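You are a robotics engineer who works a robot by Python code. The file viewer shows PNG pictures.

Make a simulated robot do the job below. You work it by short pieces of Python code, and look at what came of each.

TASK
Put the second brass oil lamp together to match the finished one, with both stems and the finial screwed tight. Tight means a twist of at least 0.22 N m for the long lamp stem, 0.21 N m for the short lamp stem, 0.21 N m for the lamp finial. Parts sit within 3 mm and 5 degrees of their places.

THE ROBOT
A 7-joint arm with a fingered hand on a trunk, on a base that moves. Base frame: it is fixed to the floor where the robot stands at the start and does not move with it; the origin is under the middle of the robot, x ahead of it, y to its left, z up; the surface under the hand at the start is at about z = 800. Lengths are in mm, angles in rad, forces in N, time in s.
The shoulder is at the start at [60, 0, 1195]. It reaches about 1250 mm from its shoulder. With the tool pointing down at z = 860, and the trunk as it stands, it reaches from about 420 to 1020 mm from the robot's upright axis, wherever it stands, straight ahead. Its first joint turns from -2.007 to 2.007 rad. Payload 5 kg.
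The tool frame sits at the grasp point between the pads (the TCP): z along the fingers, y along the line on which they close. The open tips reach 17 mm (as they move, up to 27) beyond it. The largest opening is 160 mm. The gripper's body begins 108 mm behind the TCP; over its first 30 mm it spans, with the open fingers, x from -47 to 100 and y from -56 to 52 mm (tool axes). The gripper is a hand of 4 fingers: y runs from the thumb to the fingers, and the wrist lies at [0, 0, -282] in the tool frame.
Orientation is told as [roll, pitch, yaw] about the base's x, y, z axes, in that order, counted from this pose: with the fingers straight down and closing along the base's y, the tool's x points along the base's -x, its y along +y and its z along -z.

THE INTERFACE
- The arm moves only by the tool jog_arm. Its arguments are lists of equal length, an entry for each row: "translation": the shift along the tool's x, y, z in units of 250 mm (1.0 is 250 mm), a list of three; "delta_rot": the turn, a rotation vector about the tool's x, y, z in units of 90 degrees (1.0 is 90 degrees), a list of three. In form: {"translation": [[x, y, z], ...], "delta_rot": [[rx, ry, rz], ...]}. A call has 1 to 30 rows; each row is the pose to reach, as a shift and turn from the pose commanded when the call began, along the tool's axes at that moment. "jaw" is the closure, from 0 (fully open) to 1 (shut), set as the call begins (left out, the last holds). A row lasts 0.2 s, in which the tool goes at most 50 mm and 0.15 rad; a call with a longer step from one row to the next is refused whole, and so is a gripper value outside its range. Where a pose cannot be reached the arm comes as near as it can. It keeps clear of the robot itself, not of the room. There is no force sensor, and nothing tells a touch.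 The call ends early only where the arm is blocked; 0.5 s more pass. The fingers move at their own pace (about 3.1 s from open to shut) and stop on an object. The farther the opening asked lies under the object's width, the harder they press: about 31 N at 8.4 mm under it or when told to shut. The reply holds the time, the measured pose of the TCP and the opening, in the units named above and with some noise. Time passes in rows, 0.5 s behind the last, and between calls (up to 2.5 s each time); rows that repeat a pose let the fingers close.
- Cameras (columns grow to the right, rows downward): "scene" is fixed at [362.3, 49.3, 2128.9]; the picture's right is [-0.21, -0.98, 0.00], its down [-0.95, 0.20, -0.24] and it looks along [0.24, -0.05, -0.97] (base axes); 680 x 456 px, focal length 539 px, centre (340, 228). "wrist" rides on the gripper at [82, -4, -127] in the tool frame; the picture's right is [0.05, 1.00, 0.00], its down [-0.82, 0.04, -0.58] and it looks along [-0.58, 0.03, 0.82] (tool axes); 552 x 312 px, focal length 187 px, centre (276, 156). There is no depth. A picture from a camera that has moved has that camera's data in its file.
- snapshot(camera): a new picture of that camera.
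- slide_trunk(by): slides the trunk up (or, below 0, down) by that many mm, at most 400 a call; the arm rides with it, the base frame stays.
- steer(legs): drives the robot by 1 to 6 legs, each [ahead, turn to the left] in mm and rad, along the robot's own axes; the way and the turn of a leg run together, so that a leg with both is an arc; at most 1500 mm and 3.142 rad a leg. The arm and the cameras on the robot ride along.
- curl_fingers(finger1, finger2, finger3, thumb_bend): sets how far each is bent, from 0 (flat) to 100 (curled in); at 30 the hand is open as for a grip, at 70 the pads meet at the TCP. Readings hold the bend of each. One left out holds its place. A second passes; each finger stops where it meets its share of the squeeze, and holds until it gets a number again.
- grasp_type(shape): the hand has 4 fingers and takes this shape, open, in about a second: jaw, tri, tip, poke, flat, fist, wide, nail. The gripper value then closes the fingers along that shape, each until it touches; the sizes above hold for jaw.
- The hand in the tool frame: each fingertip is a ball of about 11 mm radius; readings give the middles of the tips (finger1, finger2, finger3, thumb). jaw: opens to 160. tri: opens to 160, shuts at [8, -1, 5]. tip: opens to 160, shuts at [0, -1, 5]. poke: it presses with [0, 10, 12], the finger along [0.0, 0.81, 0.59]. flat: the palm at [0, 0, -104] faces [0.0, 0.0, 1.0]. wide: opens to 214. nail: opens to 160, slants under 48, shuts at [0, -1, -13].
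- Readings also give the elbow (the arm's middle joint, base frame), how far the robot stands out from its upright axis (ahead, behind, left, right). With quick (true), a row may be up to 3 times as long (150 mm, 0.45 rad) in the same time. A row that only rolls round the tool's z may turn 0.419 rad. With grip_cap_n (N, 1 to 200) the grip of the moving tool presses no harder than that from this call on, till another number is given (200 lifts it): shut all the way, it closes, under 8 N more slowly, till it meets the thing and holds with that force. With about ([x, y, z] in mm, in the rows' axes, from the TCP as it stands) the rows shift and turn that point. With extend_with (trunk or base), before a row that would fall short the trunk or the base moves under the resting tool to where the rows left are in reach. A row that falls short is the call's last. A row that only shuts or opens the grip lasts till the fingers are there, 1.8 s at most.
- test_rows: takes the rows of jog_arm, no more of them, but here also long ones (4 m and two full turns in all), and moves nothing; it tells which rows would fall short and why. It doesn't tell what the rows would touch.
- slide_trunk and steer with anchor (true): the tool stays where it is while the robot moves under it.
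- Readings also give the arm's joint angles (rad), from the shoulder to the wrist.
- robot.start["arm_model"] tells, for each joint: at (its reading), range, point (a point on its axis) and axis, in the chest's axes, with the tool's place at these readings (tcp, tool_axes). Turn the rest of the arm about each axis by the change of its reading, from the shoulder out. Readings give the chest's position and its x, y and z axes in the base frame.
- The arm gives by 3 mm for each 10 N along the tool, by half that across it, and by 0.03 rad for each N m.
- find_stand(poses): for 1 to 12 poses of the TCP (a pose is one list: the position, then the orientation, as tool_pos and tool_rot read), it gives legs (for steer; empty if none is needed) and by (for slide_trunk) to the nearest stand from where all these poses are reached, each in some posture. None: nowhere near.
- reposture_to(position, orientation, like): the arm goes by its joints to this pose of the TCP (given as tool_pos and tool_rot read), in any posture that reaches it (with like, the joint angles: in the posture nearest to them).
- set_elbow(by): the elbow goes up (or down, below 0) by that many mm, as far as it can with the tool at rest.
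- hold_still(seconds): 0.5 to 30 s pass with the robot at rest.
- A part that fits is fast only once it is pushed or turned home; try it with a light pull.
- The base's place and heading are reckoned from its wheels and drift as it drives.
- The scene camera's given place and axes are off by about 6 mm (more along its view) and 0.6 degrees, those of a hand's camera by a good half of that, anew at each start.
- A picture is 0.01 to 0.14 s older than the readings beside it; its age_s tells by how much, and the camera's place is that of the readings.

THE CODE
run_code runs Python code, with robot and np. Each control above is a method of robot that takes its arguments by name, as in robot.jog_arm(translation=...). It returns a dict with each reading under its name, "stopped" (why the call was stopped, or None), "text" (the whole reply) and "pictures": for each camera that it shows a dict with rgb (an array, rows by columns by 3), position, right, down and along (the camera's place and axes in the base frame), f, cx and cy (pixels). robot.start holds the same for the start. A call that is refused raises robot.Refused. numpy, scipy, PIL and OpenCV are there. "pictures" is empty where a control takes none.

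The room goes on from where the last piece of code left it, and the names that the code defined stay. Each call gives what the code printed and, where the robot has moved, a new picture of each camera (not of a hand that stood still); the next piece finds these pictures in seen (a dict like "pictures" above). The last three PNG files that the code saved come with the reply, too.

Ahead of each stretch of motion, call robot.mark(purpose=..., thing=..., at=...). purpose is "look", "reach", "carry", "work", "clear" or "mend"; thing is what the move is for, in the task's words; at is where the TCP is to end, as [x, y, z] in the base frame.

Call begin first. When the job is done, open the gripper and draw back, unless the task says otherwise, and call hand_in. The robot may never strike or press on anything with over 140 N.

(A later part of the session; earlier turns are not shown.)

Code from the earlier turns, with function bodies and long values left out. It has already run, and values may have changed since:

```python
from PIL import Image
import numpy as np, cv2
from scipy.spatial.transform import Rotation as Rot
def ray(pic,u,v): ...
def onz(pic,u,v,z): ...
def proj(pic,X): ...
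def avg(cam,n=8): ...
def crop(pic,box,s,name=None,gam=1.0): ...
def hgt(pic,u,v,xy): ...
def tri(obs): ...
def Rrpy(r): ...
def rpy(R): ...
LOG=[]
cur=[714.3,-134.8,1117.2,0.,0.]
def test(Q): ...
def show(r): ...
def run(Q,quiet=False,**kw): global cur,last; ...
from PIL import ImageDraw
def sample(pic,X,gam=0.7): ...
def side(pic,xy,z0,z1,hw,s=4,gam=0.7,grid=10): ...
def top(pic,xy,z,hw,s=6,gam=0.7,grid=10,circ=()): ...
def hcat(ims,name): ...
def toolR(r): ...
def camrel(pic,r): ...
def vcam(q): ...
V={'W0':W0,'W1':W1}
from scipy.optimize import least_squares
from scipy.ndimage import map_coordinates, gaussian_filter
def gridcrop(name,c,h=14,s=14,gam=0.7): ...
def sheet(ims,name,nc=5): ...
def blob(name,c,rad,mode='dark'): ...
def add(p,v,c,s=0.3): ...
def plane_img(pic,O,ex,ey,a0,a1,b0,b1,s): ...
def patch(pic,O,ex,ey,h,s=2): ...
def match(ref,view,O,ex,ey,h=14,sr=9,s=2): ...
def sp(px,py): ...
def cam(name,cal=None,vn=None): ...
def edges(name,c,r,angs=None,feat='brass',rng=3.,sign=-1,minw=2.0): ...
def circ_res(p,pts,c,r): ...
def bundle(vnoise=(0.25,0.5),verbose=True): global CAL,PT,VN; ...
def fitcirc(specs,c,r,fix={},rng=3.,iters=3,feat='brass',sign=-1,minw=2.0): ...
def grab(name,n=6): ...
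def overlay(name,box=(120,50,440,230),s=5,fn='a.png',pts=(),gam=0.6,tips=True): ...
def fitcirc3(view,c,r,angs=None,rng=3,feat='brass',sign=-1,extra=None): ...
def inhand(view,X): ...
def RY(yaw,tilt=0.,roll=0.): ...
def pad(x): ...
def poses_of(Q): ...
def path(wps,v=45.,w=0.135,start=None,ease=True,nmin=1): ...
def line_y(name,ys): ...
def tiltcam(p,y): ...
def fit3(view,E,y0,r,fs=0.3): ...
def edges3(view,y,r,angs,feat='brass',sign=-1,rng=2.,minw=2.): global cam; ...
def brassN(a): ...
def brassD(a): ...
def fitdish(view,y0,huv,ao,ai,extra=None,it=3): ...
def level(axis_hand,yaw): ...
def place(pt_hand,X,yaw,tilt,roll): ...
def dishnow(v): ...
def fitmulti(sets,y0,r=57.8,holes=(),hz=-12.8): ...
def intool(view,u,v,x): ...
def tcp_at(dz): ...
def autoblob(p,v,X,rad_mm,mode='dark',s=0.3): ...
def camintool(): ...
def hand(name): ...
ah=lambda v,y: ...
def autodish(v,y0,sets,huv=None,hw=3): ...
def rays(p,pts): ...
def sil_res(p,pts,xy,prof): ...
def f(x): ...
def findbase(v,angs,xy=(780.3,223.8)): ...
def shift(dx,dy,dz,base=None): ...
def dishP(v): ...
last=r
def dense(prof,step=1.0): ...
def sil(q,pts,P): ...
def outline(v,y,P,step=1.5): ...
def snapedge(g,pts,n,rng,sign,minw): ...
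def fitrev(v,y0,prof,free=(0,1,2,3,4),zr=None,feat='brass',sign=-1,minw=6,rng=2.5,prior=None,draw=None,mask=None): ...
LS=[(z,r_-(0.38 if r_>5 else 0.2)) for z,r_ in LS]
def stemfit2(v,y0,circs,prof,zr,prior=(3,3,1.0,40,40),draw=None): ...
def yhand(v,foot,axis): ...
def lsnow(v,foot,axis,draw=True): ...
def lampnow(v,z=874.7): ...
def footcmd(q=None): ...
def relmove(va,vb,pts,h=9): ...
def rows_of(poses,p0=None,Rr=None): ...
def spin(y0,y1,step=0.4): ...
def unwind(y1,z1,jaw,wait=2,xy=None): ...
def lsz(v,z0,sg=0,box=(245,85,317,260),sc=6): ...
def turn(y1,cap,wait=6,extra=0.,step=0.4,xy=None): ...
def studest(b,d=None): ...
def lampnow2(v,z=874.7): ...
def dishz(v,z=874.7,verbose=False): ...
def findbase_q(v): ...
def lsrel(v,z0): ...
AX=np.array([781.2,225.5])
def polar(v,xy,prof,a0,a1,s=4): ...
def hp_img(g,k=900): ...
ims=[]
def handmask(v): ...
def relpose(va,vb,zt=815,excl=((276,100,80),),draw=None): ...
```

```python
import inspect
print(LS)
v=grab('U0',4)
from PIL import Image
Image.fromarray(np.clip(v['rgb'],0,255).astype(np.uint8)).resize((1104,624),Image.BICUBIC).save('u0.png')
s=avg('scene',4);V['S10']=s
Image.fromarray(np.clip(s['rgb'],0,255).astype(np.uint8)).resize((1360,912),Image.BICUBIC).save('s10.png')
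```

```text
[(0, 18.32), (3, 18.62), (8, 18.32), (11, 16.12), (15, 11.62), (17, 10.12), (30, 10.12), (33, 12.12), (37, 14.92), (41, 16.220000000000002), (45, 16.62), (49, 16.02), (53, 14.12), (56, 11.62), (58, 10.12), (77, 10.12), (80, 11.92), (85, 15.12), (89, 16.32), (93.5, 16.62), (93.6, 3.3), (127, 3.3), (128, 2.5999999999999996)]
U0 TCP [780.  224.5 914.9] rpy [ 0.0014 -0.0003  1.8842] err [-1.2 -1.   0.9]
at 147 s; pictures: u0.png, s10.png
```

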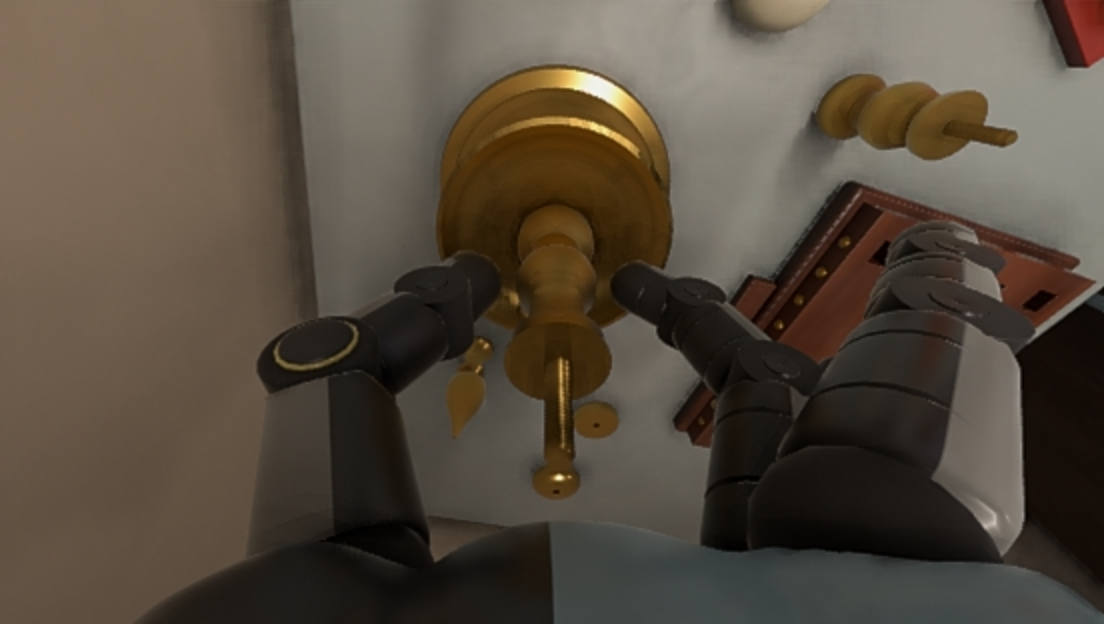

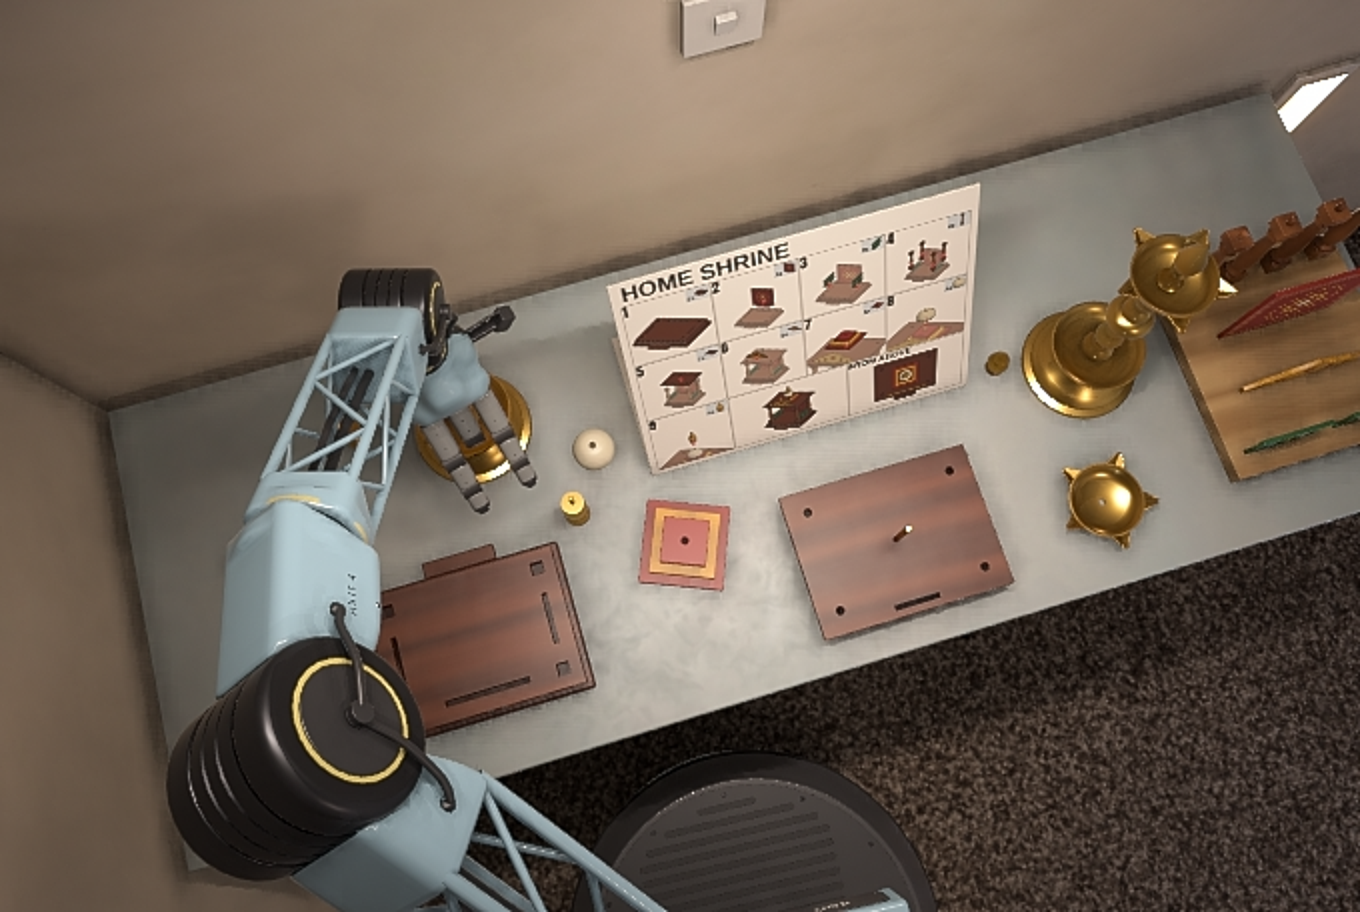

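```python
am=robot.start['arm_model']
print(am if len(str(am))<2500 else str(am)[:2500])
wrap=lambda a:(a+np.pi)%(2*np.pi)-np.pi
for c,r in LOG[-26:]:
    print(r['clock'],np.round(c,3).tolist(),'dpos',np.round(np.array(r['tool_pos'])-c[:3],1).tolist(),'rot',r['tool_rot'][:2],'dyaw %.4f'%wrap(r['tool_rot'][2]-c[3]),'w',r['gripper_width'],r['fingertips'][1],r['fingertips'][3],r['joint angles'])
```

```text
{'at': [0.42132, 0.47962, 0.28938, 1.70239, -0.15935, 0.98262, -1.64515], 'range': [[-1.95477, 1.95477], [-0.31416, 2.70526], [-2.56563, 2.56563], [0.03491, 2.56563], [-2.86234, 2.86234], [-2.00713, 2.00713], [-3.00197, 3.00197]], 'point': [[59.9, 0.0, -99.9], [59.9, 0.0, 0.1], [122.9, -28.3, 132.9], [308.6, -98.0, 423.9], [454.1, -115.7, 377.6], [714.1, -135.1, 203.8], [714.1, -135.1, 133.8]], 'axis': [[0.0001, 0.0, -1.0], [0.409, 0.9125, 0.0], [0.421, -0.1887, 0.8872], [0.161, 0.9781, 0.1317], [0.8297, -0.0619, -0.5547], [0.0742, 0.9972, -0.0004], [0.0001, -0.0004, -1.0]], 'slides': [False, False, False, False, False, False, False], 'tcp': [714.1, -135.2, -78.0], 'tool_axes': [[-1.0, -0.0001, -0.0001], [-0.0001, 1.0, -0.0004], [0.0001, -0.0004, -1.0]]}
63.6 [787.6, 128.4, 837.4, -1.623, -0.08, 0.014] dpos [0.1, 0.3, 0.6] rot [0.01, 0.08] dyaw -0.0008 w 98.0 [-0.3, 64.7, 6.6] [0.3, -63.8, 3.3] [-0.15, 0.92, -0.005, 1.587, 0.136, 0.614, 0.089]
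65.5 [778.721, 221.286, 892.452, -1.623, 0.167, 0.021] dpos [-0.6, 0.6, -0.8] rot [0.018, -0.17] dyaw 0.0002 w 97.9 [-0.3, 64.7, 6.6] [0.3, -63.8, 3.3] [-0.492, 0.902, -0.204, 1.492, -0.002, 0.81, 0.414]
66.2 [780.021, 222.586, 887.452, -1.623, 0.167, 0.021] dpos [-0.2, -0.9, -0.2] rot [0.016, -0.168] dyaw 0.0002 w 97.9 [-0.3, 64.7, 6.6] [0.3, -63.8, 3.3] [-0.49, 0.913, -0.202, 1.484, 0.0, 0.808, 0.412]
67.2 [779.121, 223.086, 883.652, -1.623, 0.167, 0.021] dpos [-0.8, -0.6, -1.1] rot [0.016, -0.168] dyaw 0.0002 w 97.6 [-0.3, 64.7, 6.6] [0.3, -63.8, 3.3] [-0.49, 0.916, -0.202, 1.487, 0.0, 0.801, 0.414]
68.1 [779.121, 222.886, 880.652, -1.623, 0.167, 0.021] dpos [-0.3, -0.2, -0.4] rot [0.018, -0.168] dyaw 0.0002 w 97.6 [-0.3, 64.7, 6.6] [0.3, -63.8, 3.3] [-0.49, 0.92, -0.202, 1.485, 0.0, 0.798, 0.414]
69.0 [779.121, 222.886, 868.652, -1.623, 0.167, 0.021] dpos [-0.3, -0.8, 1.4] rot [0.016, -0.168] dyaw 0.0002 w 97.5 [-0.3, 64.7, 6.6] [0.3, -63.8, 3.3] [-0.49, 0.935, -0.201, 1.482, 0.002, 0.787, 0.415]
73.8 [449.5, 76.5, 925.0, 0.25, 0.0, 0.0] dpos [-0.5, -1.4, -0.9] rot [0.004, -0.001] dyaw -0.0020 w 57.7 [0.1, 38.9, 7.1] [0.1, -41.2, 4.4] [0.082, 0.41, 0.297, 2.48, -0.407, 0.29, -1.237]
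75.0 [451.675, 78.677, 872.3, 0.25, 0.0, 0.0] dpos [-1.2, -1.4, -0.4] rot [0.004, 0.001] dyaw -0.0040 w 57.7 [0.1, 38.9, 7.1] [0.1, -41.2, 4.4] [-0.049, 0.536, 0.157, 2.468, -0.487, 0.161, -1.15]
78.8 [451.875, 77.877, 872.3, 0.25, 0.0, 0.0] dpos [0.0, -1.3, 0.1] rot [0.006, -0.001] dyaw -0.0040 w 17.0 [-0.2, 17.9, 6.4] [0.7, -19.9, 3.5] [-0.047, 0.536, 0.157, 2.468, -0.489, 0.161, -1.152]
82.5 [780.5, 223.8, 1004.0, 1.95, 0.0, 0.0] dpos [-0.4, -0.5, -1.4] rot [0.001, 0.003] dyaw -0.0040 w 16.4 [-0.2, 19.4, 6.6] [-0.4, -19.4, 3.0] [0.178, 0.876, 0.766, 1.51, -0.674, 1.035, -2.756]
83.7 [781.086, 227.75, 951.728, 1.95, -0.004, 0.034] dpos [0.1, -1.9, 0.2] rot [0.034, 0.003] dyaw -0.0020 w 16.4 [-0.2, 19.4, 6.6] [-0.4, -19.4, 3.0] [0.145, 0.948, 0.731, 1.485, -0.696, 1.018, -2.745]
85.0 [780.333, 229.406, 945.227, 1.95, -0.005, 0.026] dpos [-0.6, 0.7, 1.3] rot [0.025, 0.008] dyaw -0.0020 w 16.7 [-0.2, 19.4, 6.6] [-0.4, -19.4, 3.0] [0.136, 0.949, 0.724, 1.492, -0.707, 1.002, -2.731]
85.8 [780.033, 227.206, 949.527, 1.95, -0.005, 0.026] dpos [1.0, 0.5, 0.1] rot [0.028, 0.009] dyaw -0.0040 w 16.7 [-0.2, 19.4, 6.6] [-0.4, -19.4, 3.0] [0.141, 0.944, 0.726, 1.496, -0.703, 1.005, -2.735]
87.0 [780.033, 227.206, 943.527, 1.95, -0.005, 0.026] dpos [-0.0, -1.3, -0.4] rot [0.028, 0.009] dyaw -0.0040 w 16.7 [-0.2, 19.4, 6.6] [-0.4, -19.4, 3.0] [0.14, 0.951, 0.723, 1.499, -0.709, 0.997, -2.731]
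87.7 [780.933, 227.006, 939.527, 1.95, -0.005, 0.026] dpos [0.3, -0.2, 1.7] rot [0.028, 0.009] dyaw -0.0040 w 16.4 [-0.2, 19.4, 6.6] [-0.4, -19.4, 3.0] [0.138, 0.955, 0.721, 1.496, -0.709, 0.995, -2.733]
92.5 [781.014, 223.525, 939.952, -1.12, -0.0, 0.0] dpos [0.6, -1.0, 0.9] rot [-0.001, -0.001] dyaw -0.0040 w 16.1 [-0.1, 17.8, 5.4] [0.0, -19.9, 3.1] [-0.284, 0.808, 0.023, 1.524, -0.023, 0.81, -0.131]
97.2 [780.697, 227.427, 939.052, -4.26, 0.0, 0.0] dpos [0.1, -0.8, 0.8] rot [0.004, 0.002] dyaw -0.0012 w 15.5 [0.4, 19.1, 6.4] [-0.5, -18.7, 3.1] [-0.75, 0.937, -0.707, 1.518, 0.695, 0.953, 2.522]
103.1 [780.9, 225.4, 920.0, 2.1, 0.0, 0.0] dpos [-1.7, -0.4, -0.5] rot [0.003, 0.004] dyaw 0.0030 w 51.6 [0.7, 36.8, 6.4] [0.5, -38.8, 4.7] [0.169, 0.986, 0.756, 1.525, -0.784, 0.951, -2.841]
109.6 [781.3, 225.5, 917.931, -4.4, 0.0, 0.0] dpos [-1.4, -1.6, 0.4] rot [-0.002, -0.003] dyaw -0.0042 w 27.6 [0.2, 22.5, 7.7] [-0.4, -28.1, 4.2] [-0.754, 0.972, -0.717, 1.529, 0.75, 0.929, 2.623]
115.2 [781.5, 225.5, 917.931, 2.1, 0.0, 0.0] dpos [-0.7, -1.2, -1.5] rot [-0.001, 0.002] dyaw 0.0040 w 46.3 [0.0, 33.7, 5.9] [-0.4, -35.8, 4.3] [0.173, 0.991, 0.761, 1.524, -0.791, 0.949, -2.838]
121.6 [781.5, 225.5, 915.862, -4.4, 0.0, 0.0] dpos [-0.7, -1.4, -1.0] rot [-0.001, 0.005] dyaw -0.0072 w 28.7 [0.7, 24.9, 5.5] [0.4, -26.1, 3.9] [-0.757, 0.979, -0.721, 1.524, 0.747, 0.929, 2.634]
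127.3 [781.2, 225.5, 916.862, 2.1, 0.0, 0.0] dpos [-1.4, -2.1, -1.3] rot [0.001, 0.002] dyaw 0.0030 w 44.7 [0.2, 32.4, 6.1] [-0.4, -34.9, 4.3] [0.171, 0.995, 0.757, 1.524, -0.791, 0.951, -2.838]
133.5 [781.2, 225.5, 915.31, -4.4, 0.0, 0.0] dpos [-1.5, -0.7, -0.1] rot [-0.002, -0.006] dyaw -0.0002 w 29.7 [1.1, 23.7, 6.7] [0.6, -27.1, 3.9] [-0.754, 0.977, -0.717, 1.527, 0.756, 0.927, 2.616]
138.9 [781.2, 225.5, 915.61, 2.1, 0.0, 0.0] dpos [1.3, 0.8, -0.9] rot [0.002, 0.003] dyaw 0.0080 w 44.9 [0.0, 32.6, 6.6] [-0.4, -35.7, 3.9] [0.168, 0.993, 0.754, 1.522, -0.789, 0.949, -2.841]
144.9 [781.2, 225.5, 914.058, -4.4, 0.0, 0.0] dpos [-1.7, 2.5, -1.1] rot [-0.002, -0.001] dyaw -0.0022 w 28.7 [0.2, 24.2, 6.3] [0.6, -26.3, 4.0] [-0.759, 0.981, -0.719, 1.524, 0.754, 0.93, 2.623]
146.9 [781.2, 225.5, 914.058, -4.4, 0.0, 0.0] dpos [-1.2, -1.6, -0.6] rot [0.004, 0.002] dyaw -0.0002 w 45.6 [0.2, 32.4, 5.9] [-0.1, -35.2, 4.6] [-0.757, 0.981, -0.721, 1.524, 0.75, 0.932, 2.623]
at 147 s; pictures: none, as the robot has not moved
```

```python
for k in ['T1','T2','T3','T4','T5','T6','T7','T8','T9','T10','T11','U0']:
    print(k,np.round(V[k]['cmd'],2).tolist(),V[k]['r']['clock'],V[k]['r']['gripper_width'])
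def hp(name,box,s=5,g=6.):
    a=np.log(np.maximum(V[name]['rgb'][:,:,:2].mean(2),4));a=gaussian_filter(a,.6)-gaussian_filter(a,3)
    a=np.clip(128+a*128*g,0,255).astype(np.uint8)[box[1]:box[3],box[0]:box[2]]
    return Image.fromarray(a).resize((a.shape[1]*s,a.shape[0]*s),Image.BICUBIC).convert('RGB')
ks=[k for k in ['T1','T2','T3','T4','T5','T6','T7','T8','T9','T10','T11','U0'] if abs(V[k]['cmd'][3]+4.4)<.01]
print(ks)
hcat([hp(k,(210,25,345,205),4,10) for k in ks[-4:]],'hp.png')
```

```text
T1 [781.01, 223.52, 939.95, -1.12, -0.0, 0.0] 92.5 16.1
T2 [780.7, 227.43, 939.05, -4.26, 0.0, 0.0] 97.2 15.5
T3 [780.9, 225.4, 920.0, 2.1, 0.0, 0.0] 103.1 51.6
T4 [781.3, 225.5, 917.93, -4.4, 0.0, 0.0] 109.6 27.6
T5 [781.5, 225.5, 917.93, 2.1, 0.0, 0.0] 115.2 46.3
T6 [781.5, 225.5, 915.86, -4.4, 0.0, 0.0] 121.6 28.7
T7 [781.2, 225.5, 916.86, 2.1, 0.0, 0.0] 127.3 44.7
T8 [781.2, 225.5, 915.31, -4.4, 0.0, 0.0] 133.5 29.7
T9 [781.2, 225.5, 915.61, 2.1, 0.0, 0.0] 138.9 44.9
T10 [781.2, 225.5, 914.06, -4.4, 0.0, 0.0] 144.9 28.7
T11 [781.2, 225.5, 914.06, -4.4, 0.0, 0.0] 146.9 45.6
U0 [781.2, 225.5, 914.06, -4.4, 0.0, 0.0] 146.9 45.6
['T4', 'T6', 'T8', 'T10', 'T11', 'U0']
at 147 s; pictures: none, as the robot has not moved
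```

View /workdir/runs/start0/hp.png

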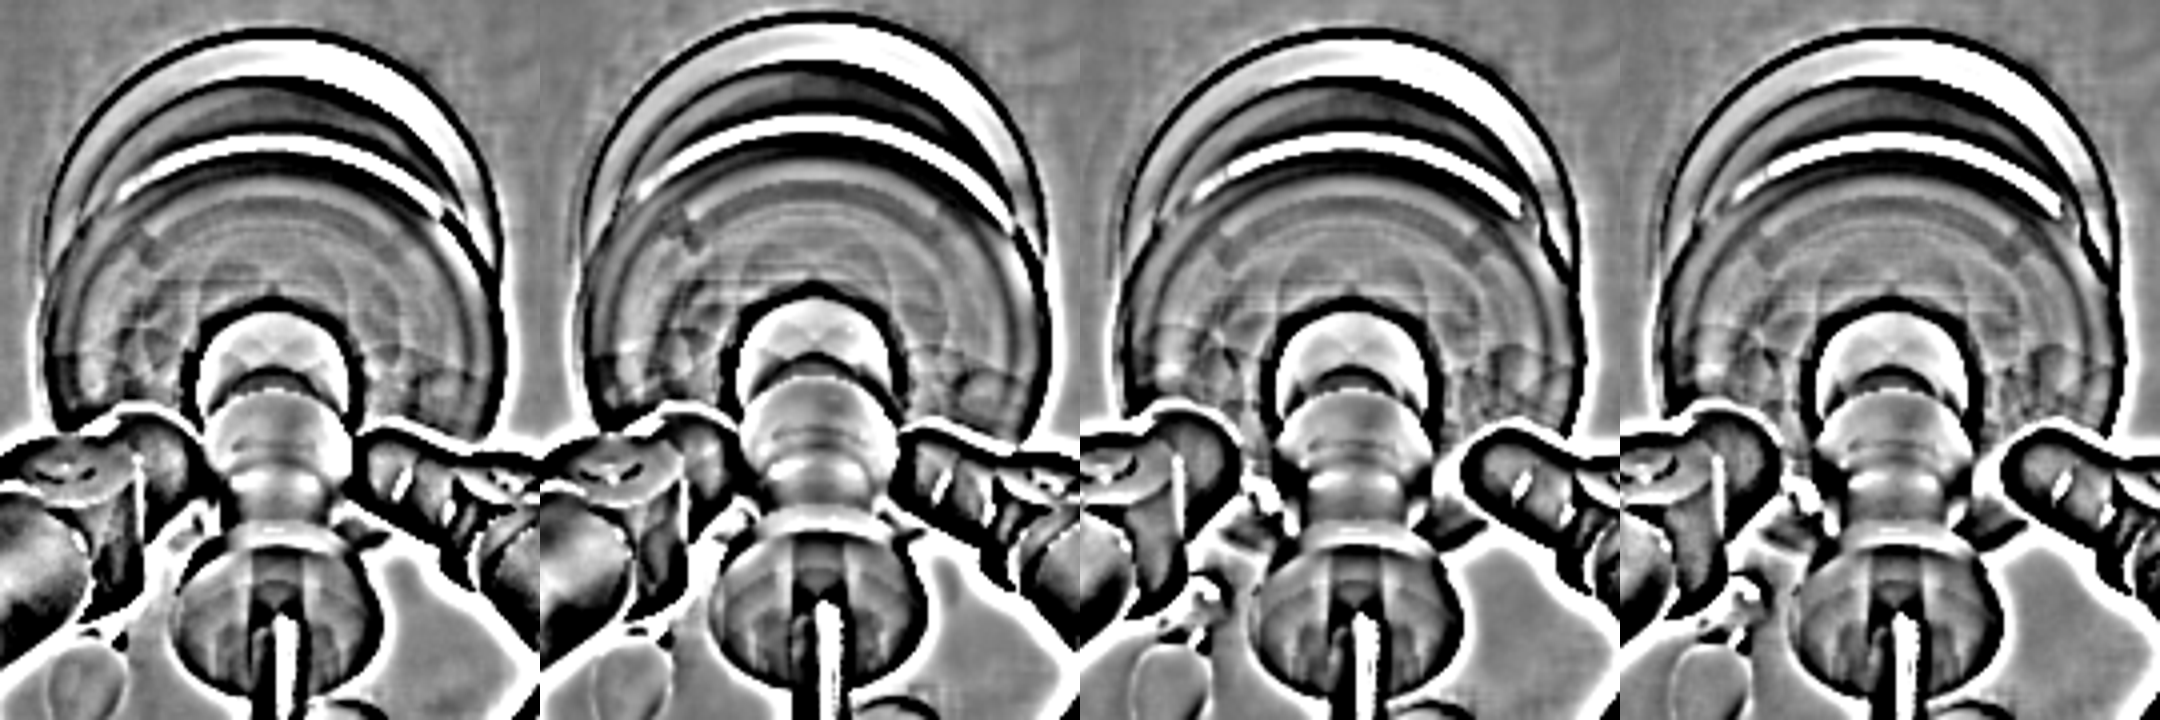

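```python
robot.mark(purpose="work",thing="long lamp stem",at=[781.2,225.5,914.5])
ys=spin(cur[3],-3.1,0.4)
Q=[[AX[0],AX[1],cur[2]+(918.5-cur[2])*(k+1)/len(ys),y_,0,0] for k,y_ in enumerate(ys)]
c=Q[-1]
r=run(Q,jaw=0.74,quiet=True)
ys=spin(c[3],-4.2,0.22)
Q=[c]*8+[[AX[0],AX[1],c[2]-4*min(1,(k+1)/3),y_,0,0] for k,y_ in enumerate(ys)]
r=run(Q,jaw=1.0,grip_cap_n=200)
V['U1a']=dict(r['pictures']['wrist']);V['U1a']['rgb']=V['U1a']['rgb'].astype(float);V['U1a']['cmd']=list(cur)
grab('U1',8)
print(r['fingertips'],r['joint angles'],r['tool_rot'],wrap(r['tool_rot'][2]-cur[3]))
```

```text
t 152.5 pos [782.8, 219.0, 916.7] rot [0.004, 0.012, 2.096] w 27.3 stopped None
 cmd [781.2, 225.5, 914.5, -4.2, 0.0, 0.0] q [-0.735, 0.963, -0.686, 1.522, 0.698, 0.913, 2.438] elbow [397.7, 265.6, 1452.2] chest [0.7, 0.3, 1193.8]
 bend [23.0, 64.0, 23.0, 64.0] tips [[29.8, 99.6, 3.3], [0.5, 24.1, 6.3], [-30.0, 99.2, 3.2], [0.2, -22.7, 2.9]]
Traceback (most recent call last):
  File "code85", line 9, in <module>
    V['U1a']=dict(r['pictures']['wrist']);V['U1a']['rgb']=V['U1a']['rgb'].astype(float);V['U1a']['cmd']=list(cur)
                  ~~~~~~~~~~~~~^^^^^^^^^
KeyError: 'wrist'
at 153 s; pictures: scene, wrist
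```

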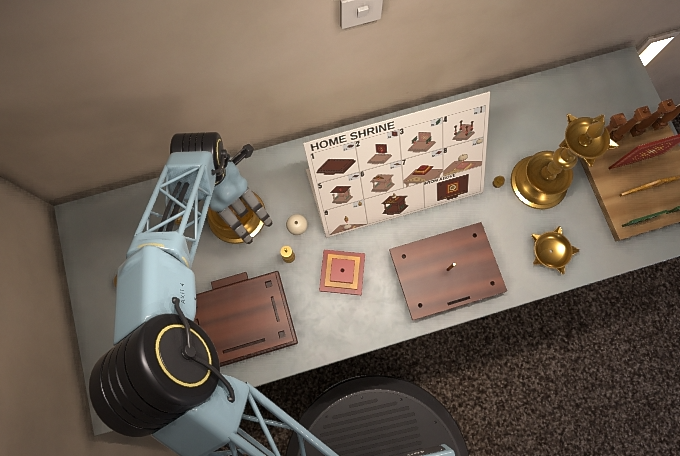

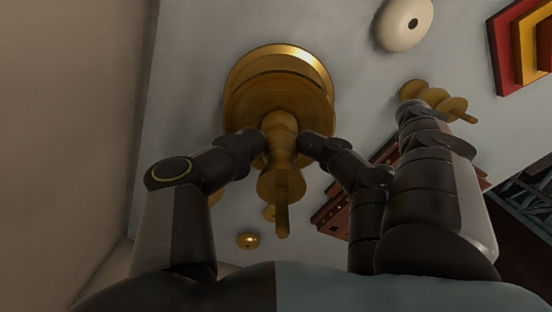

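```python
grab('U1',8)
print(V['U1']['read']['tool_pos'],V['U1']['read']['tool_rot'],V['U1']['read']['joint angles'],V['U1']['read']['clock'])
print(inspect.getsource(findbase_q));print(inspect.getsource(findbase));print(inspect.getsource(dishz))
for v in ['U0','U1']:
    print(v,dishz(v)); 
    try: lsrel(v,867)
    except Exception as e: print(e)
hcat([crop(V[v],(190,20,370,260),4,None,.6) for v in ['U0','U1']],'u1.png')
```

```text
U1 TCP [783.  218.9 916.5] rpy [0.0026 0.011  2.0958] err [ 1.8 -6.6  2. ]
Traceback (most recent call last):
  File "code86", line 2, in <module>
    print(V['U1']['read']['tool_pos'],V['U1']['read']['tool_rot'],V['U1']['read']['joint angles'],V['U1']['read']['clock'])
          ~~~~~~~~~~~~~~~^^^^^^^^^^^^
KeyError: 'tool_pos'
at 153 s; pictures: none, as the robot has not moved
```

```python
print(V['U1']['read'])
for v in ['U0','U1']:
    print(v,dishz(v)); 
    try: lsrel(v,867)
    except Exception as e: print(e)
hcat([crop(V[v],(190,20,370,260),4,None,.6) for v in ['U0','U1']],'u1.png')
```

```text
{'stopped': None, 'text': 'taken', 'taken': ''}
U0 [780.7 224.3 874.5]
U0 lamp [780.72, 224.26, 874.49] stem foot rel. free tilt 867.46  upright 866.69 [11.   2.2]
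U1 [777.4 225.2 874.2]
U1 lamp [777.39, 225.18, 874.18] stem foot rel. free tilt 866.06  upright 865.25 [8.2 6.5]
at 153 s; pictures: u1.png
```

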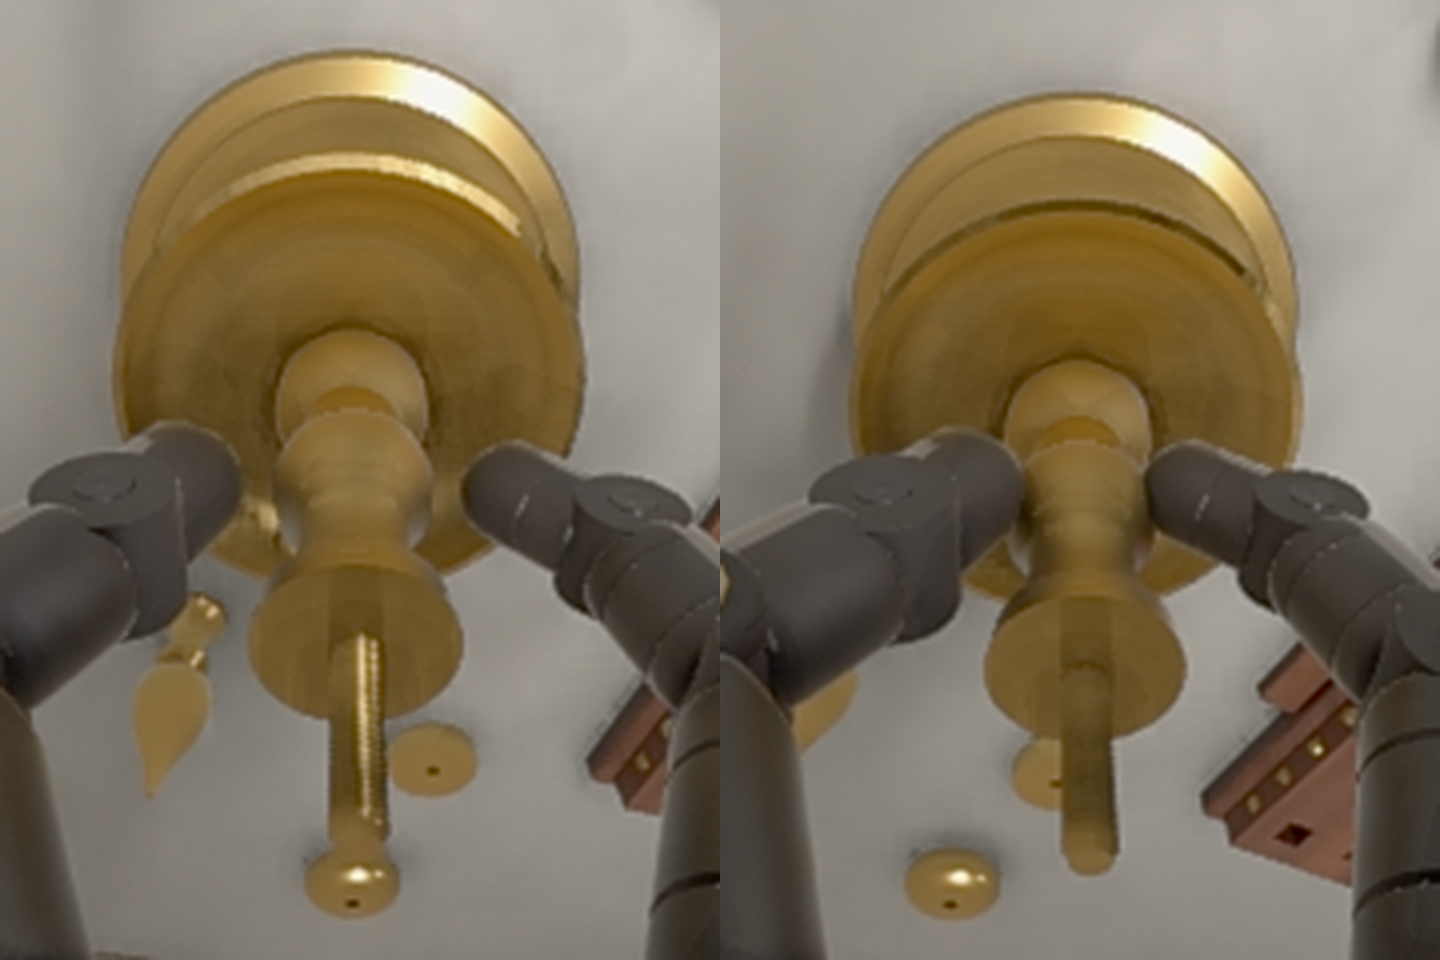

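View /workdir/runs/start0/u1.png

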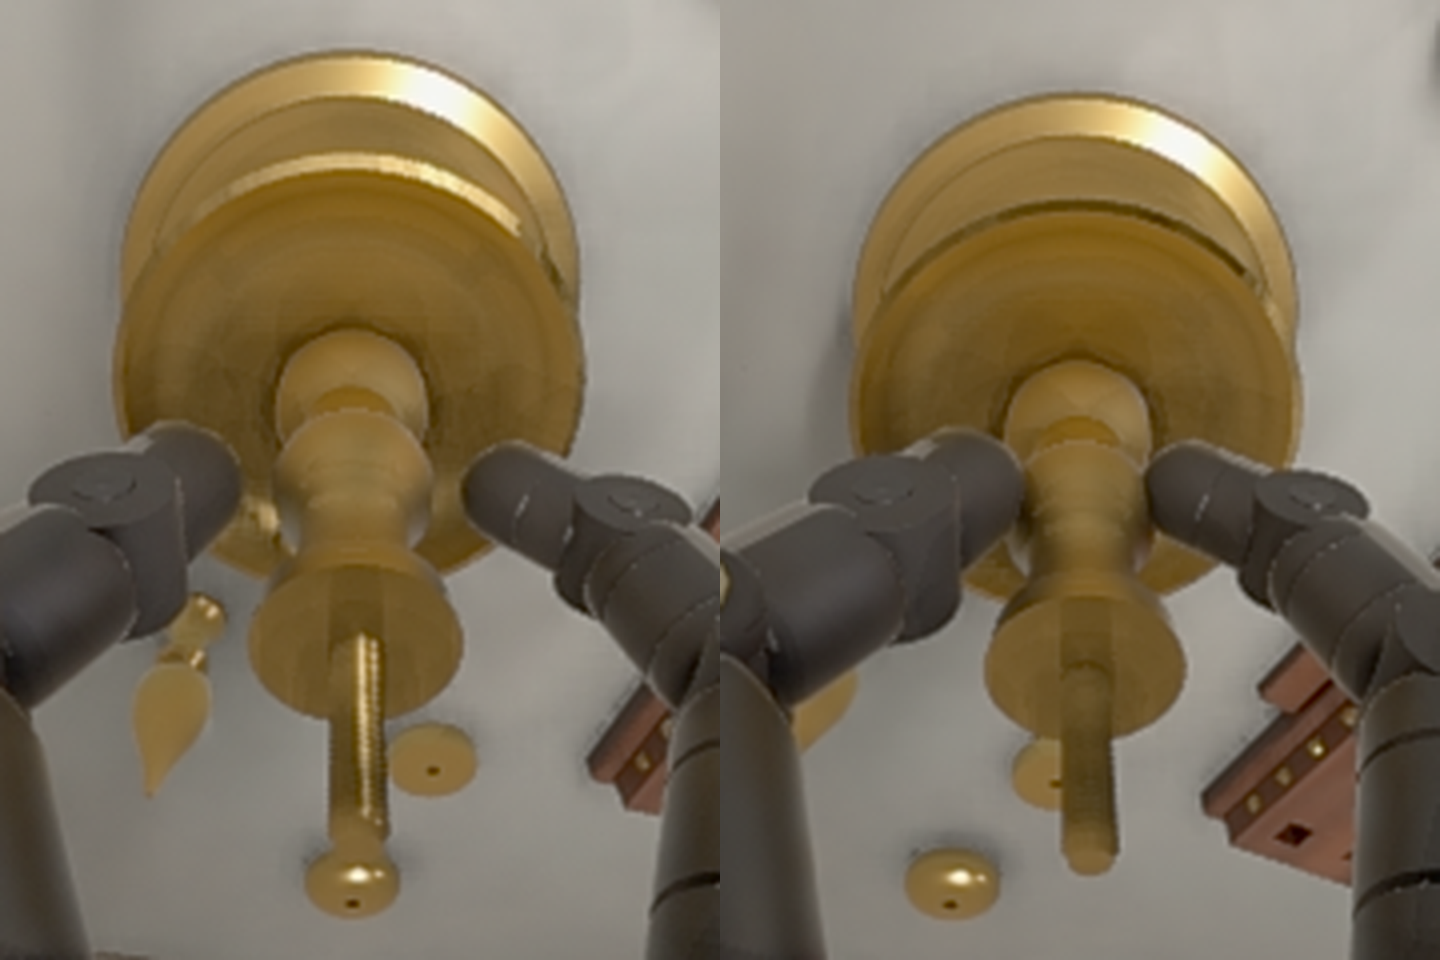

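```python
robot.mark(purpose="clear",thing="long lamp stem",at=[781.2,225.5,914.5])
r1=last
r=run([list(cur)]*3,jaw=0.62)
grab('U2',8)
print('dq',np.round(np.array(r1['joint angles'])-r['joint angles'],4),'drot',np.round(np.array(r1['tool_rot'])-r['tool_rot'],4))
x=relpose('U1','U2',zt=808,draw='rp.png')
print(dishz('U2'));lsrel('U2',867)
```

```text
t 154.7 pos [781.0, 225.6, 914.6] rot [-0.003, -0.001, 2.082] w 61.5 stopped None
 cmd [781.2, 225.5, 914.5, -4.2, 0.0, 0.0] q [-0.733, 0.963, -0.679, 1.522, 0.71, 0.913, 2.447] elbow [397.7, 265.6, 1452.2] chest [0.7, -0.3, 1195.0]
 bend [1.0, 55.0, 1.0, 55.0] tips [[30.2, 124.7, -15.2], [0.2, 41.1, 5.7], [-30.3, 124.8, -15.5], [0.3, -43.8, 3.8]]
U2 TCP [782.2 224.6 914.8] rpy [-0.0025 -0.0001  2.0817] err [ 1.  -0.9  0.3]
dq [-0.  0. -0.  0. -0.  0. -0.] drot [0. 0. 0.]
U1 -> U2 hand moved mm [-1.67  6.67 -1.71] mrad [ 11.12   1.13 -12.05] sd [0.14 0.25 0.39 0.77 1.6  0.79] n 23 med 0.25
[777.9 224.7 873.4]
U2 lamp [777.86, 224.73, 873.38] stem foot rel. free tilt 867.21  upright 866.47 [8.1 4.5]
at 155 s; pictures: scene, wrist, rp.png
```

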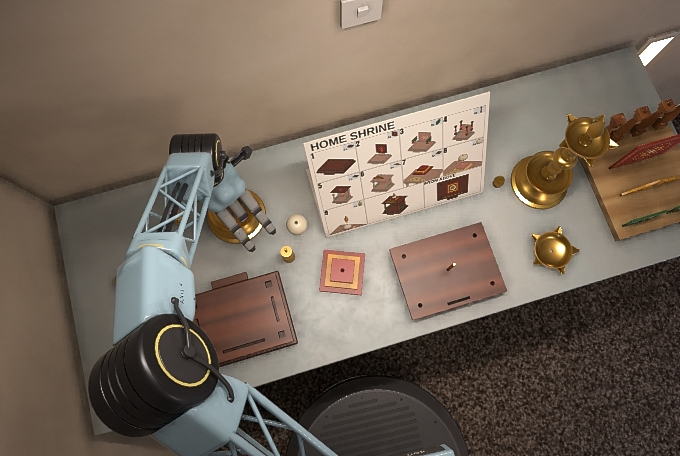

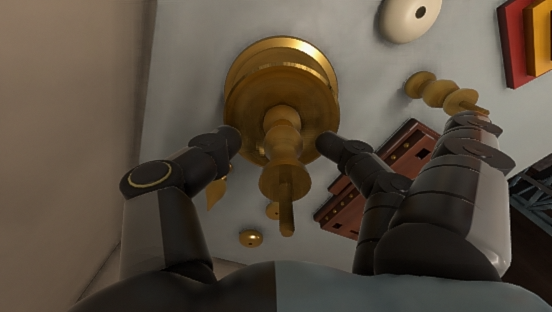

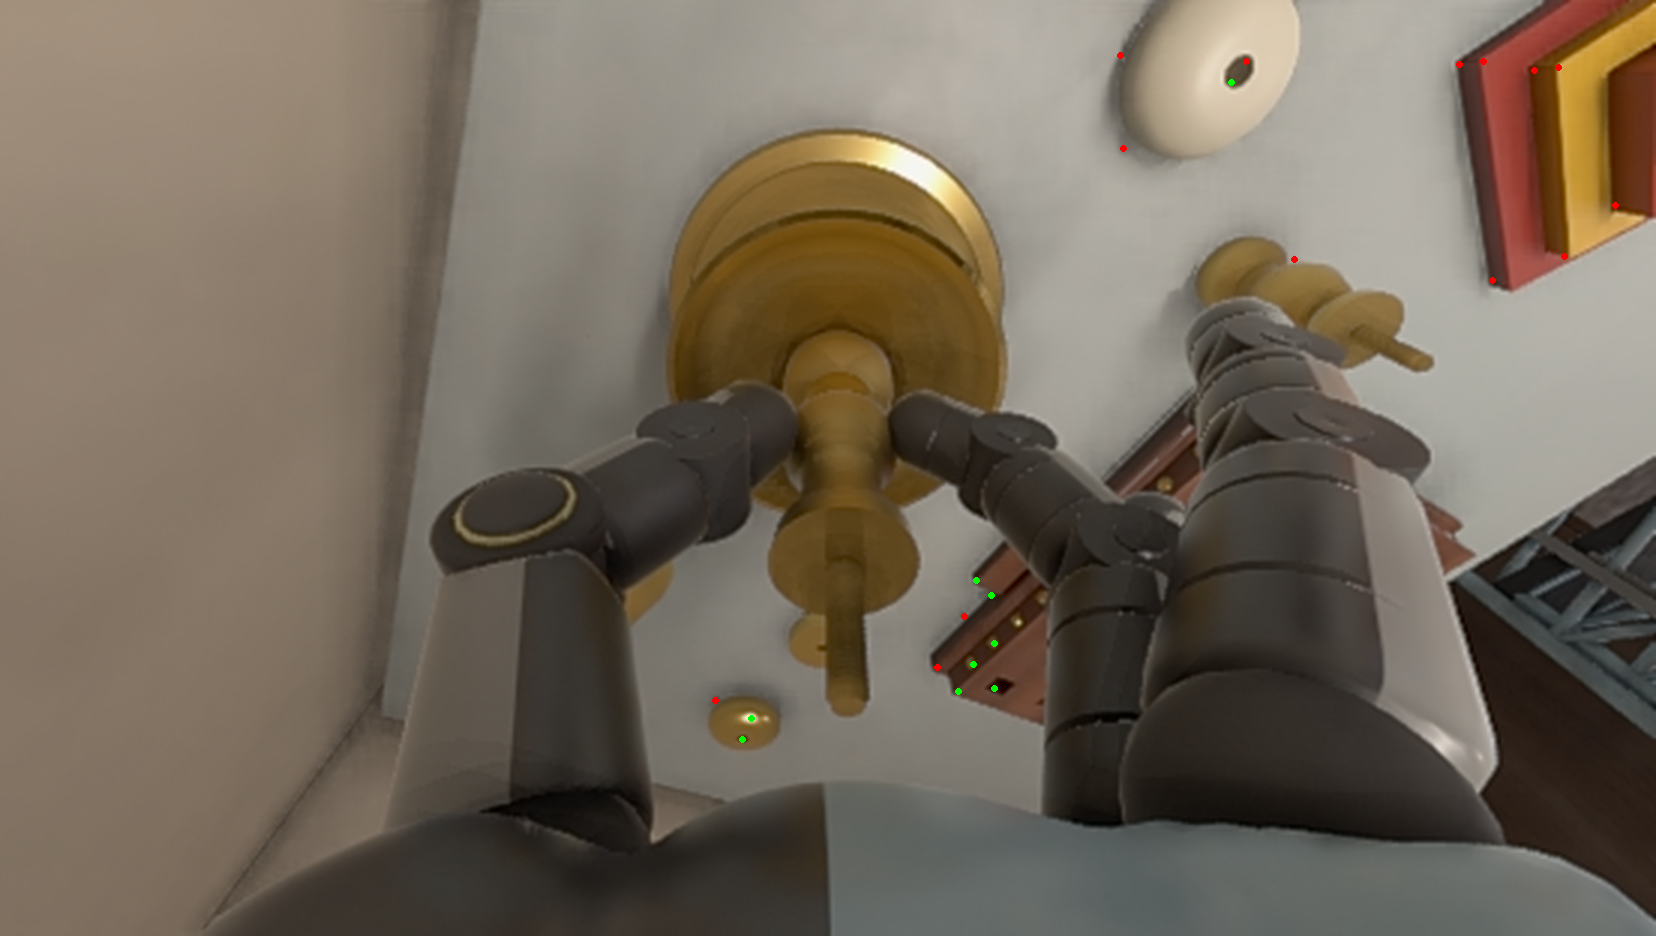

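```python
def fk(q):
    R=np.eye(3);t=np.zeros(3);Js=[]
    for qi,q0,p,a in zip(q,am['at'],am['point'],am['axis']):
        p=R@np.array(p)+t;a=R@np.array(a);a/=np.linalg.norm(a);Js.append((p,a))
        Ri=Rot.from_rotvec(a*(qi-q0)).as_matrix();R=Ri@R;t=Ri@(t-p)+p
    P=R@np.array(am['tcp'])+t
    J=np.array([np.r_[np.cross(a,P-p),a] for p,a in Js]).T
    return P,R@np.array(am['tool_axes']).T,J
qa,qb=np.array(r1['joint angles']),np.array(r['joint angles'])
Pa,Ra,J=fk(qa);Pb,Rb,_=fk(qb)
with np.printoptions(precision=4,suppress=True):
    print(qa-qb);print('FK dP',Pa-Pb,'drot mrad',Rot.from_matrix(Ra@Rb.T).as_rotvec()*1000)
    print(J)
    F=np.array([3,-9.,2]);print('tau for F',J[:3].T@F/1000,'tau for Tz=1',J[5])
```

```text
[-0.002  0.    -0.007  0.    -0.012  0.    -0.009]
FK dP [ 1.0412 -5.2632  1.8418] drot mrad [-13.658   -2.0611  14.3012]
[[ 220.2997 -205.9058 -278.6357 -461.5244   39.1199 -277.4258   -0.0106]
 [-722.4909 -186.2111  581.6458 -334.7547  219.4987   49.4278   -0.0239]
 [   0.022  -683.7243 -263.5391 -303.4512   -2.6402   -1.747     0.0003]
 [   0.0001   -0.6705    0.6089   -0.2504    0.7815    0.1755    0.004 ]
 [   0.        0.7419    0.5505    0.8166   -0.1466    0.9844   -0.0128]
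 [  -1.       -0.0001    0.5711   -0.52     -0.6064   -0.0119   -0.9999]]
tau for F [ 7.1634 -0.3093 -6.5978  1.0213 -1.8634 -1.2806  0.0002] tau for Tz=1 [-1.     -0.0001  0.5711 -0.52   -0.6064 -0.0119 -0.9999]
at 155 s; pictures: none, as the robot has not moved
```

```python
LAMP=np.array([777.9,224.7])
OBS={'lampbase':[LAMP,74,801,876],'lampstem':[LAMP,18,876,961],'lampstud':[LAMP,4,961,996],
 'finial':[np.array([797,365.5]),15,801,895],'short':[np.array([643,116.]),15,801,896],'dome':[np.array([719,80.]),27,801,832],
 'collar':[np.array([668.4,410.8]),23,801,816],'ball':[np.array([668.9,516.7]),26.5,801,827],
 'bowl':[np.array([518.2,-527.5]),64,801,826],'lamp2':[np.array([701,-551.]),74,801,876],'lamp2s':[np.array([701,-551.]),27,876,1160],'lamp2b':[np.array([701,-551.]),64,1060,1092],'roof':[np.array([578,-6.]),70,801,836]}
def handpts(tips):
    P=[]
    for i,t in enumerate(np.array(tips,float)):
        sg=-1 if i==3 else 1;kn=np.array([t[0],sg*42,-104]);out=abs(t[1])
        mid=np.array([t[0],sg*(max(42,0.45*out+45)),-48]);rr=13 if i==3 else 11
        for a,b,ra,rb in[(kn,mid,18,16),(mid,t,16,rr)]:
            for k in np.linspace(0,1,6):P.append([*(a+(b-a)*k),ra+(rb-ra)*k])
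    for x in np.linspace(-40,95,7):
        for y in np.linspace(-47,47,5):
            for z in(-114,-140,-165):P.append([x,y,z,10])
    for z in(-200,-240,-282):P.append([0,0,z,60])
    return np.array(P)
def clear(Q,tips,skip=(),held=None,sub=4):
    H=handpts(tips)
    if held is not None:H=np.r_[H,np.array(held,float)]
    Q=np.array([pad(cur)]+[pad(q) for q in Q],float);Q=np.concatenate([Q[:-1]+(Q[1:]-Q[:-1])*k for k in np.arange(1,sub+1)/sub]);best={}
    for q in Q:
        X=q[:3]+H[:,:3]@RY(*q[3:]).T;d={}
        for n,(c,r_,z0,z1) in OBS.items():
            if n in skip:continue
            a=np.hypot(*(X[:,:2]-c).T)-r_;b=X[:,2]-z1;d[n]=np.where((a>0)&(b>0),np.hypot(a,b),np.maximum(a,b))
        d['backwall']=937-(X[:,1]-224)*0.094-X[:,0];d['leftwall']=660-X[:,1]
        a=np.maximum(X[:,1]-35,-395-X[:,1]);top_=np.clip(801+(X[:,0]-660)*261/150,801,1066);b=np.where(X[:,2]>1066,np.hypot(X[:,2]-1066,np.maximum(812-X[:,0],0)),((X[:,2]-801)*150-(X[:,0]-660)*261)/301)
        d['sheet']=np.where((a>0)&(b>0),np.hypot(a,b),np.maximum(a,b));d['table']=X[:,2]-801.5
        for n,v_ in d.items():
            m=(v_-H[:,3]).min()
            if n not in best or m<best[n][0]:best[n]=(m,q[:4].round(1).tolist())
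    for n,(m,q) in sorted(best.items(),key=lambda t:t[1][0])[:6]:print('  %s %.0f at'%(n,m),q)
Q=path([[778,232,965,-4.17],[752,295,1030,-3.75],[700,440,1005,-3.05],[668.9,517.5,872,-2.6]])
print(len(Q),test(Q));clear(Q,last['fingertips'])
```

```text
15 every row is in reach
fingertips at the last pose, as now bent (base frame): [[758.0, 426.0, 886.0], [689.0, 482.0, 865.0], [707.0, 395.0, 886.0], [646.0, 554.0, 867.0]]
  lampstem 9 at [777.8, 232.6, 959.4, -4.2]
  lampstud 23 at [777.8, 232.6, 959.4, -4.2]
  lampbase 28 at [781.0, 226.0, 920.5, -4.2]
  ball 31 at [668.9, 517.5, 872.0, -2.6]
  finial 37 at [672.9, 508.0, 896.1, -2.7]
  short 42 at [781.0, 226.0, 920.5, -4.2]
at 155 s; pictures: scene, wrist
```

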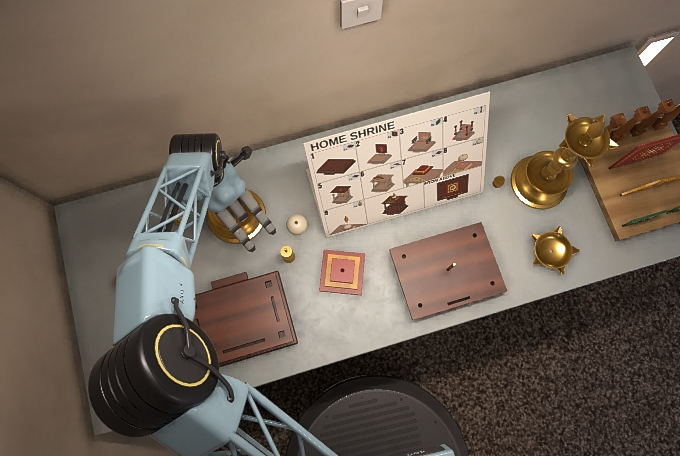

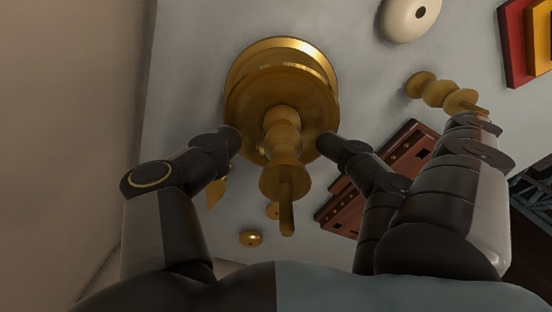

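```python
robot.mark(purpose="reach",thing="lamp ball (knop)",at=[668.9,517.5,820])
r=run(Q,jaw=0.15)
r=robot.grasp_type(shape='jaw');last=r;show(r)
grab('V1',8)
crop(V['V1'],(0,0,552,312),3,'v1.png',.7)
```

```text
t 158.2 pos [668.4, 517.6, 872.9] rot [0.002, -0.002, -2.596] w 135.9 stopped None
 cmd [668.9, 517.5, 872.0, -2.6, 0.0, 0.0] q [-0.901, 0.998, -0.325, 1.361, 0.367, 0.845, 1.496] elbow [345.1, 340.5, 1431.1] chest [0.6, -0.3, 1195.3]
 bend [1.0, 36.0, 1.0, 36.0] tips [[30.2, 124.7, -15.2], [-0.3, 78.1, 5.4], [-30.3, 124.8, -15.5], [0.3, -81.4, 5.5]]
t 159.1 pos [668.5, 517.2, 873.1] rot [0.0, -0.002, -2.598] w 158.9 stopped None
 cmd [668.9, 517.5, 872.0, -2.6, 0.0, 0.0] q [-0.901, 0.997, -0.325, 1.363, 0.368, 0.843, 1.496] elbow [346.1, 336.9, 1432.2] chest [0.7, -0.2, 1195.3]
 bend [30.0, 30.0, 29.0, 30.0] tips [[30.3, 91.1, 6.1], [0.0, 90.0, 6.0], [-30.6, 91.6, 6.0], [-0.1, -92.5, 4.2]]
V1 TCP [669.4 517.4 872.4] rpy [-0.0006 -0.0022 -2.6004] err [ 0.5 -0.1  0.4]
at 159 s; pictures: scene, wrist, v1.png
```

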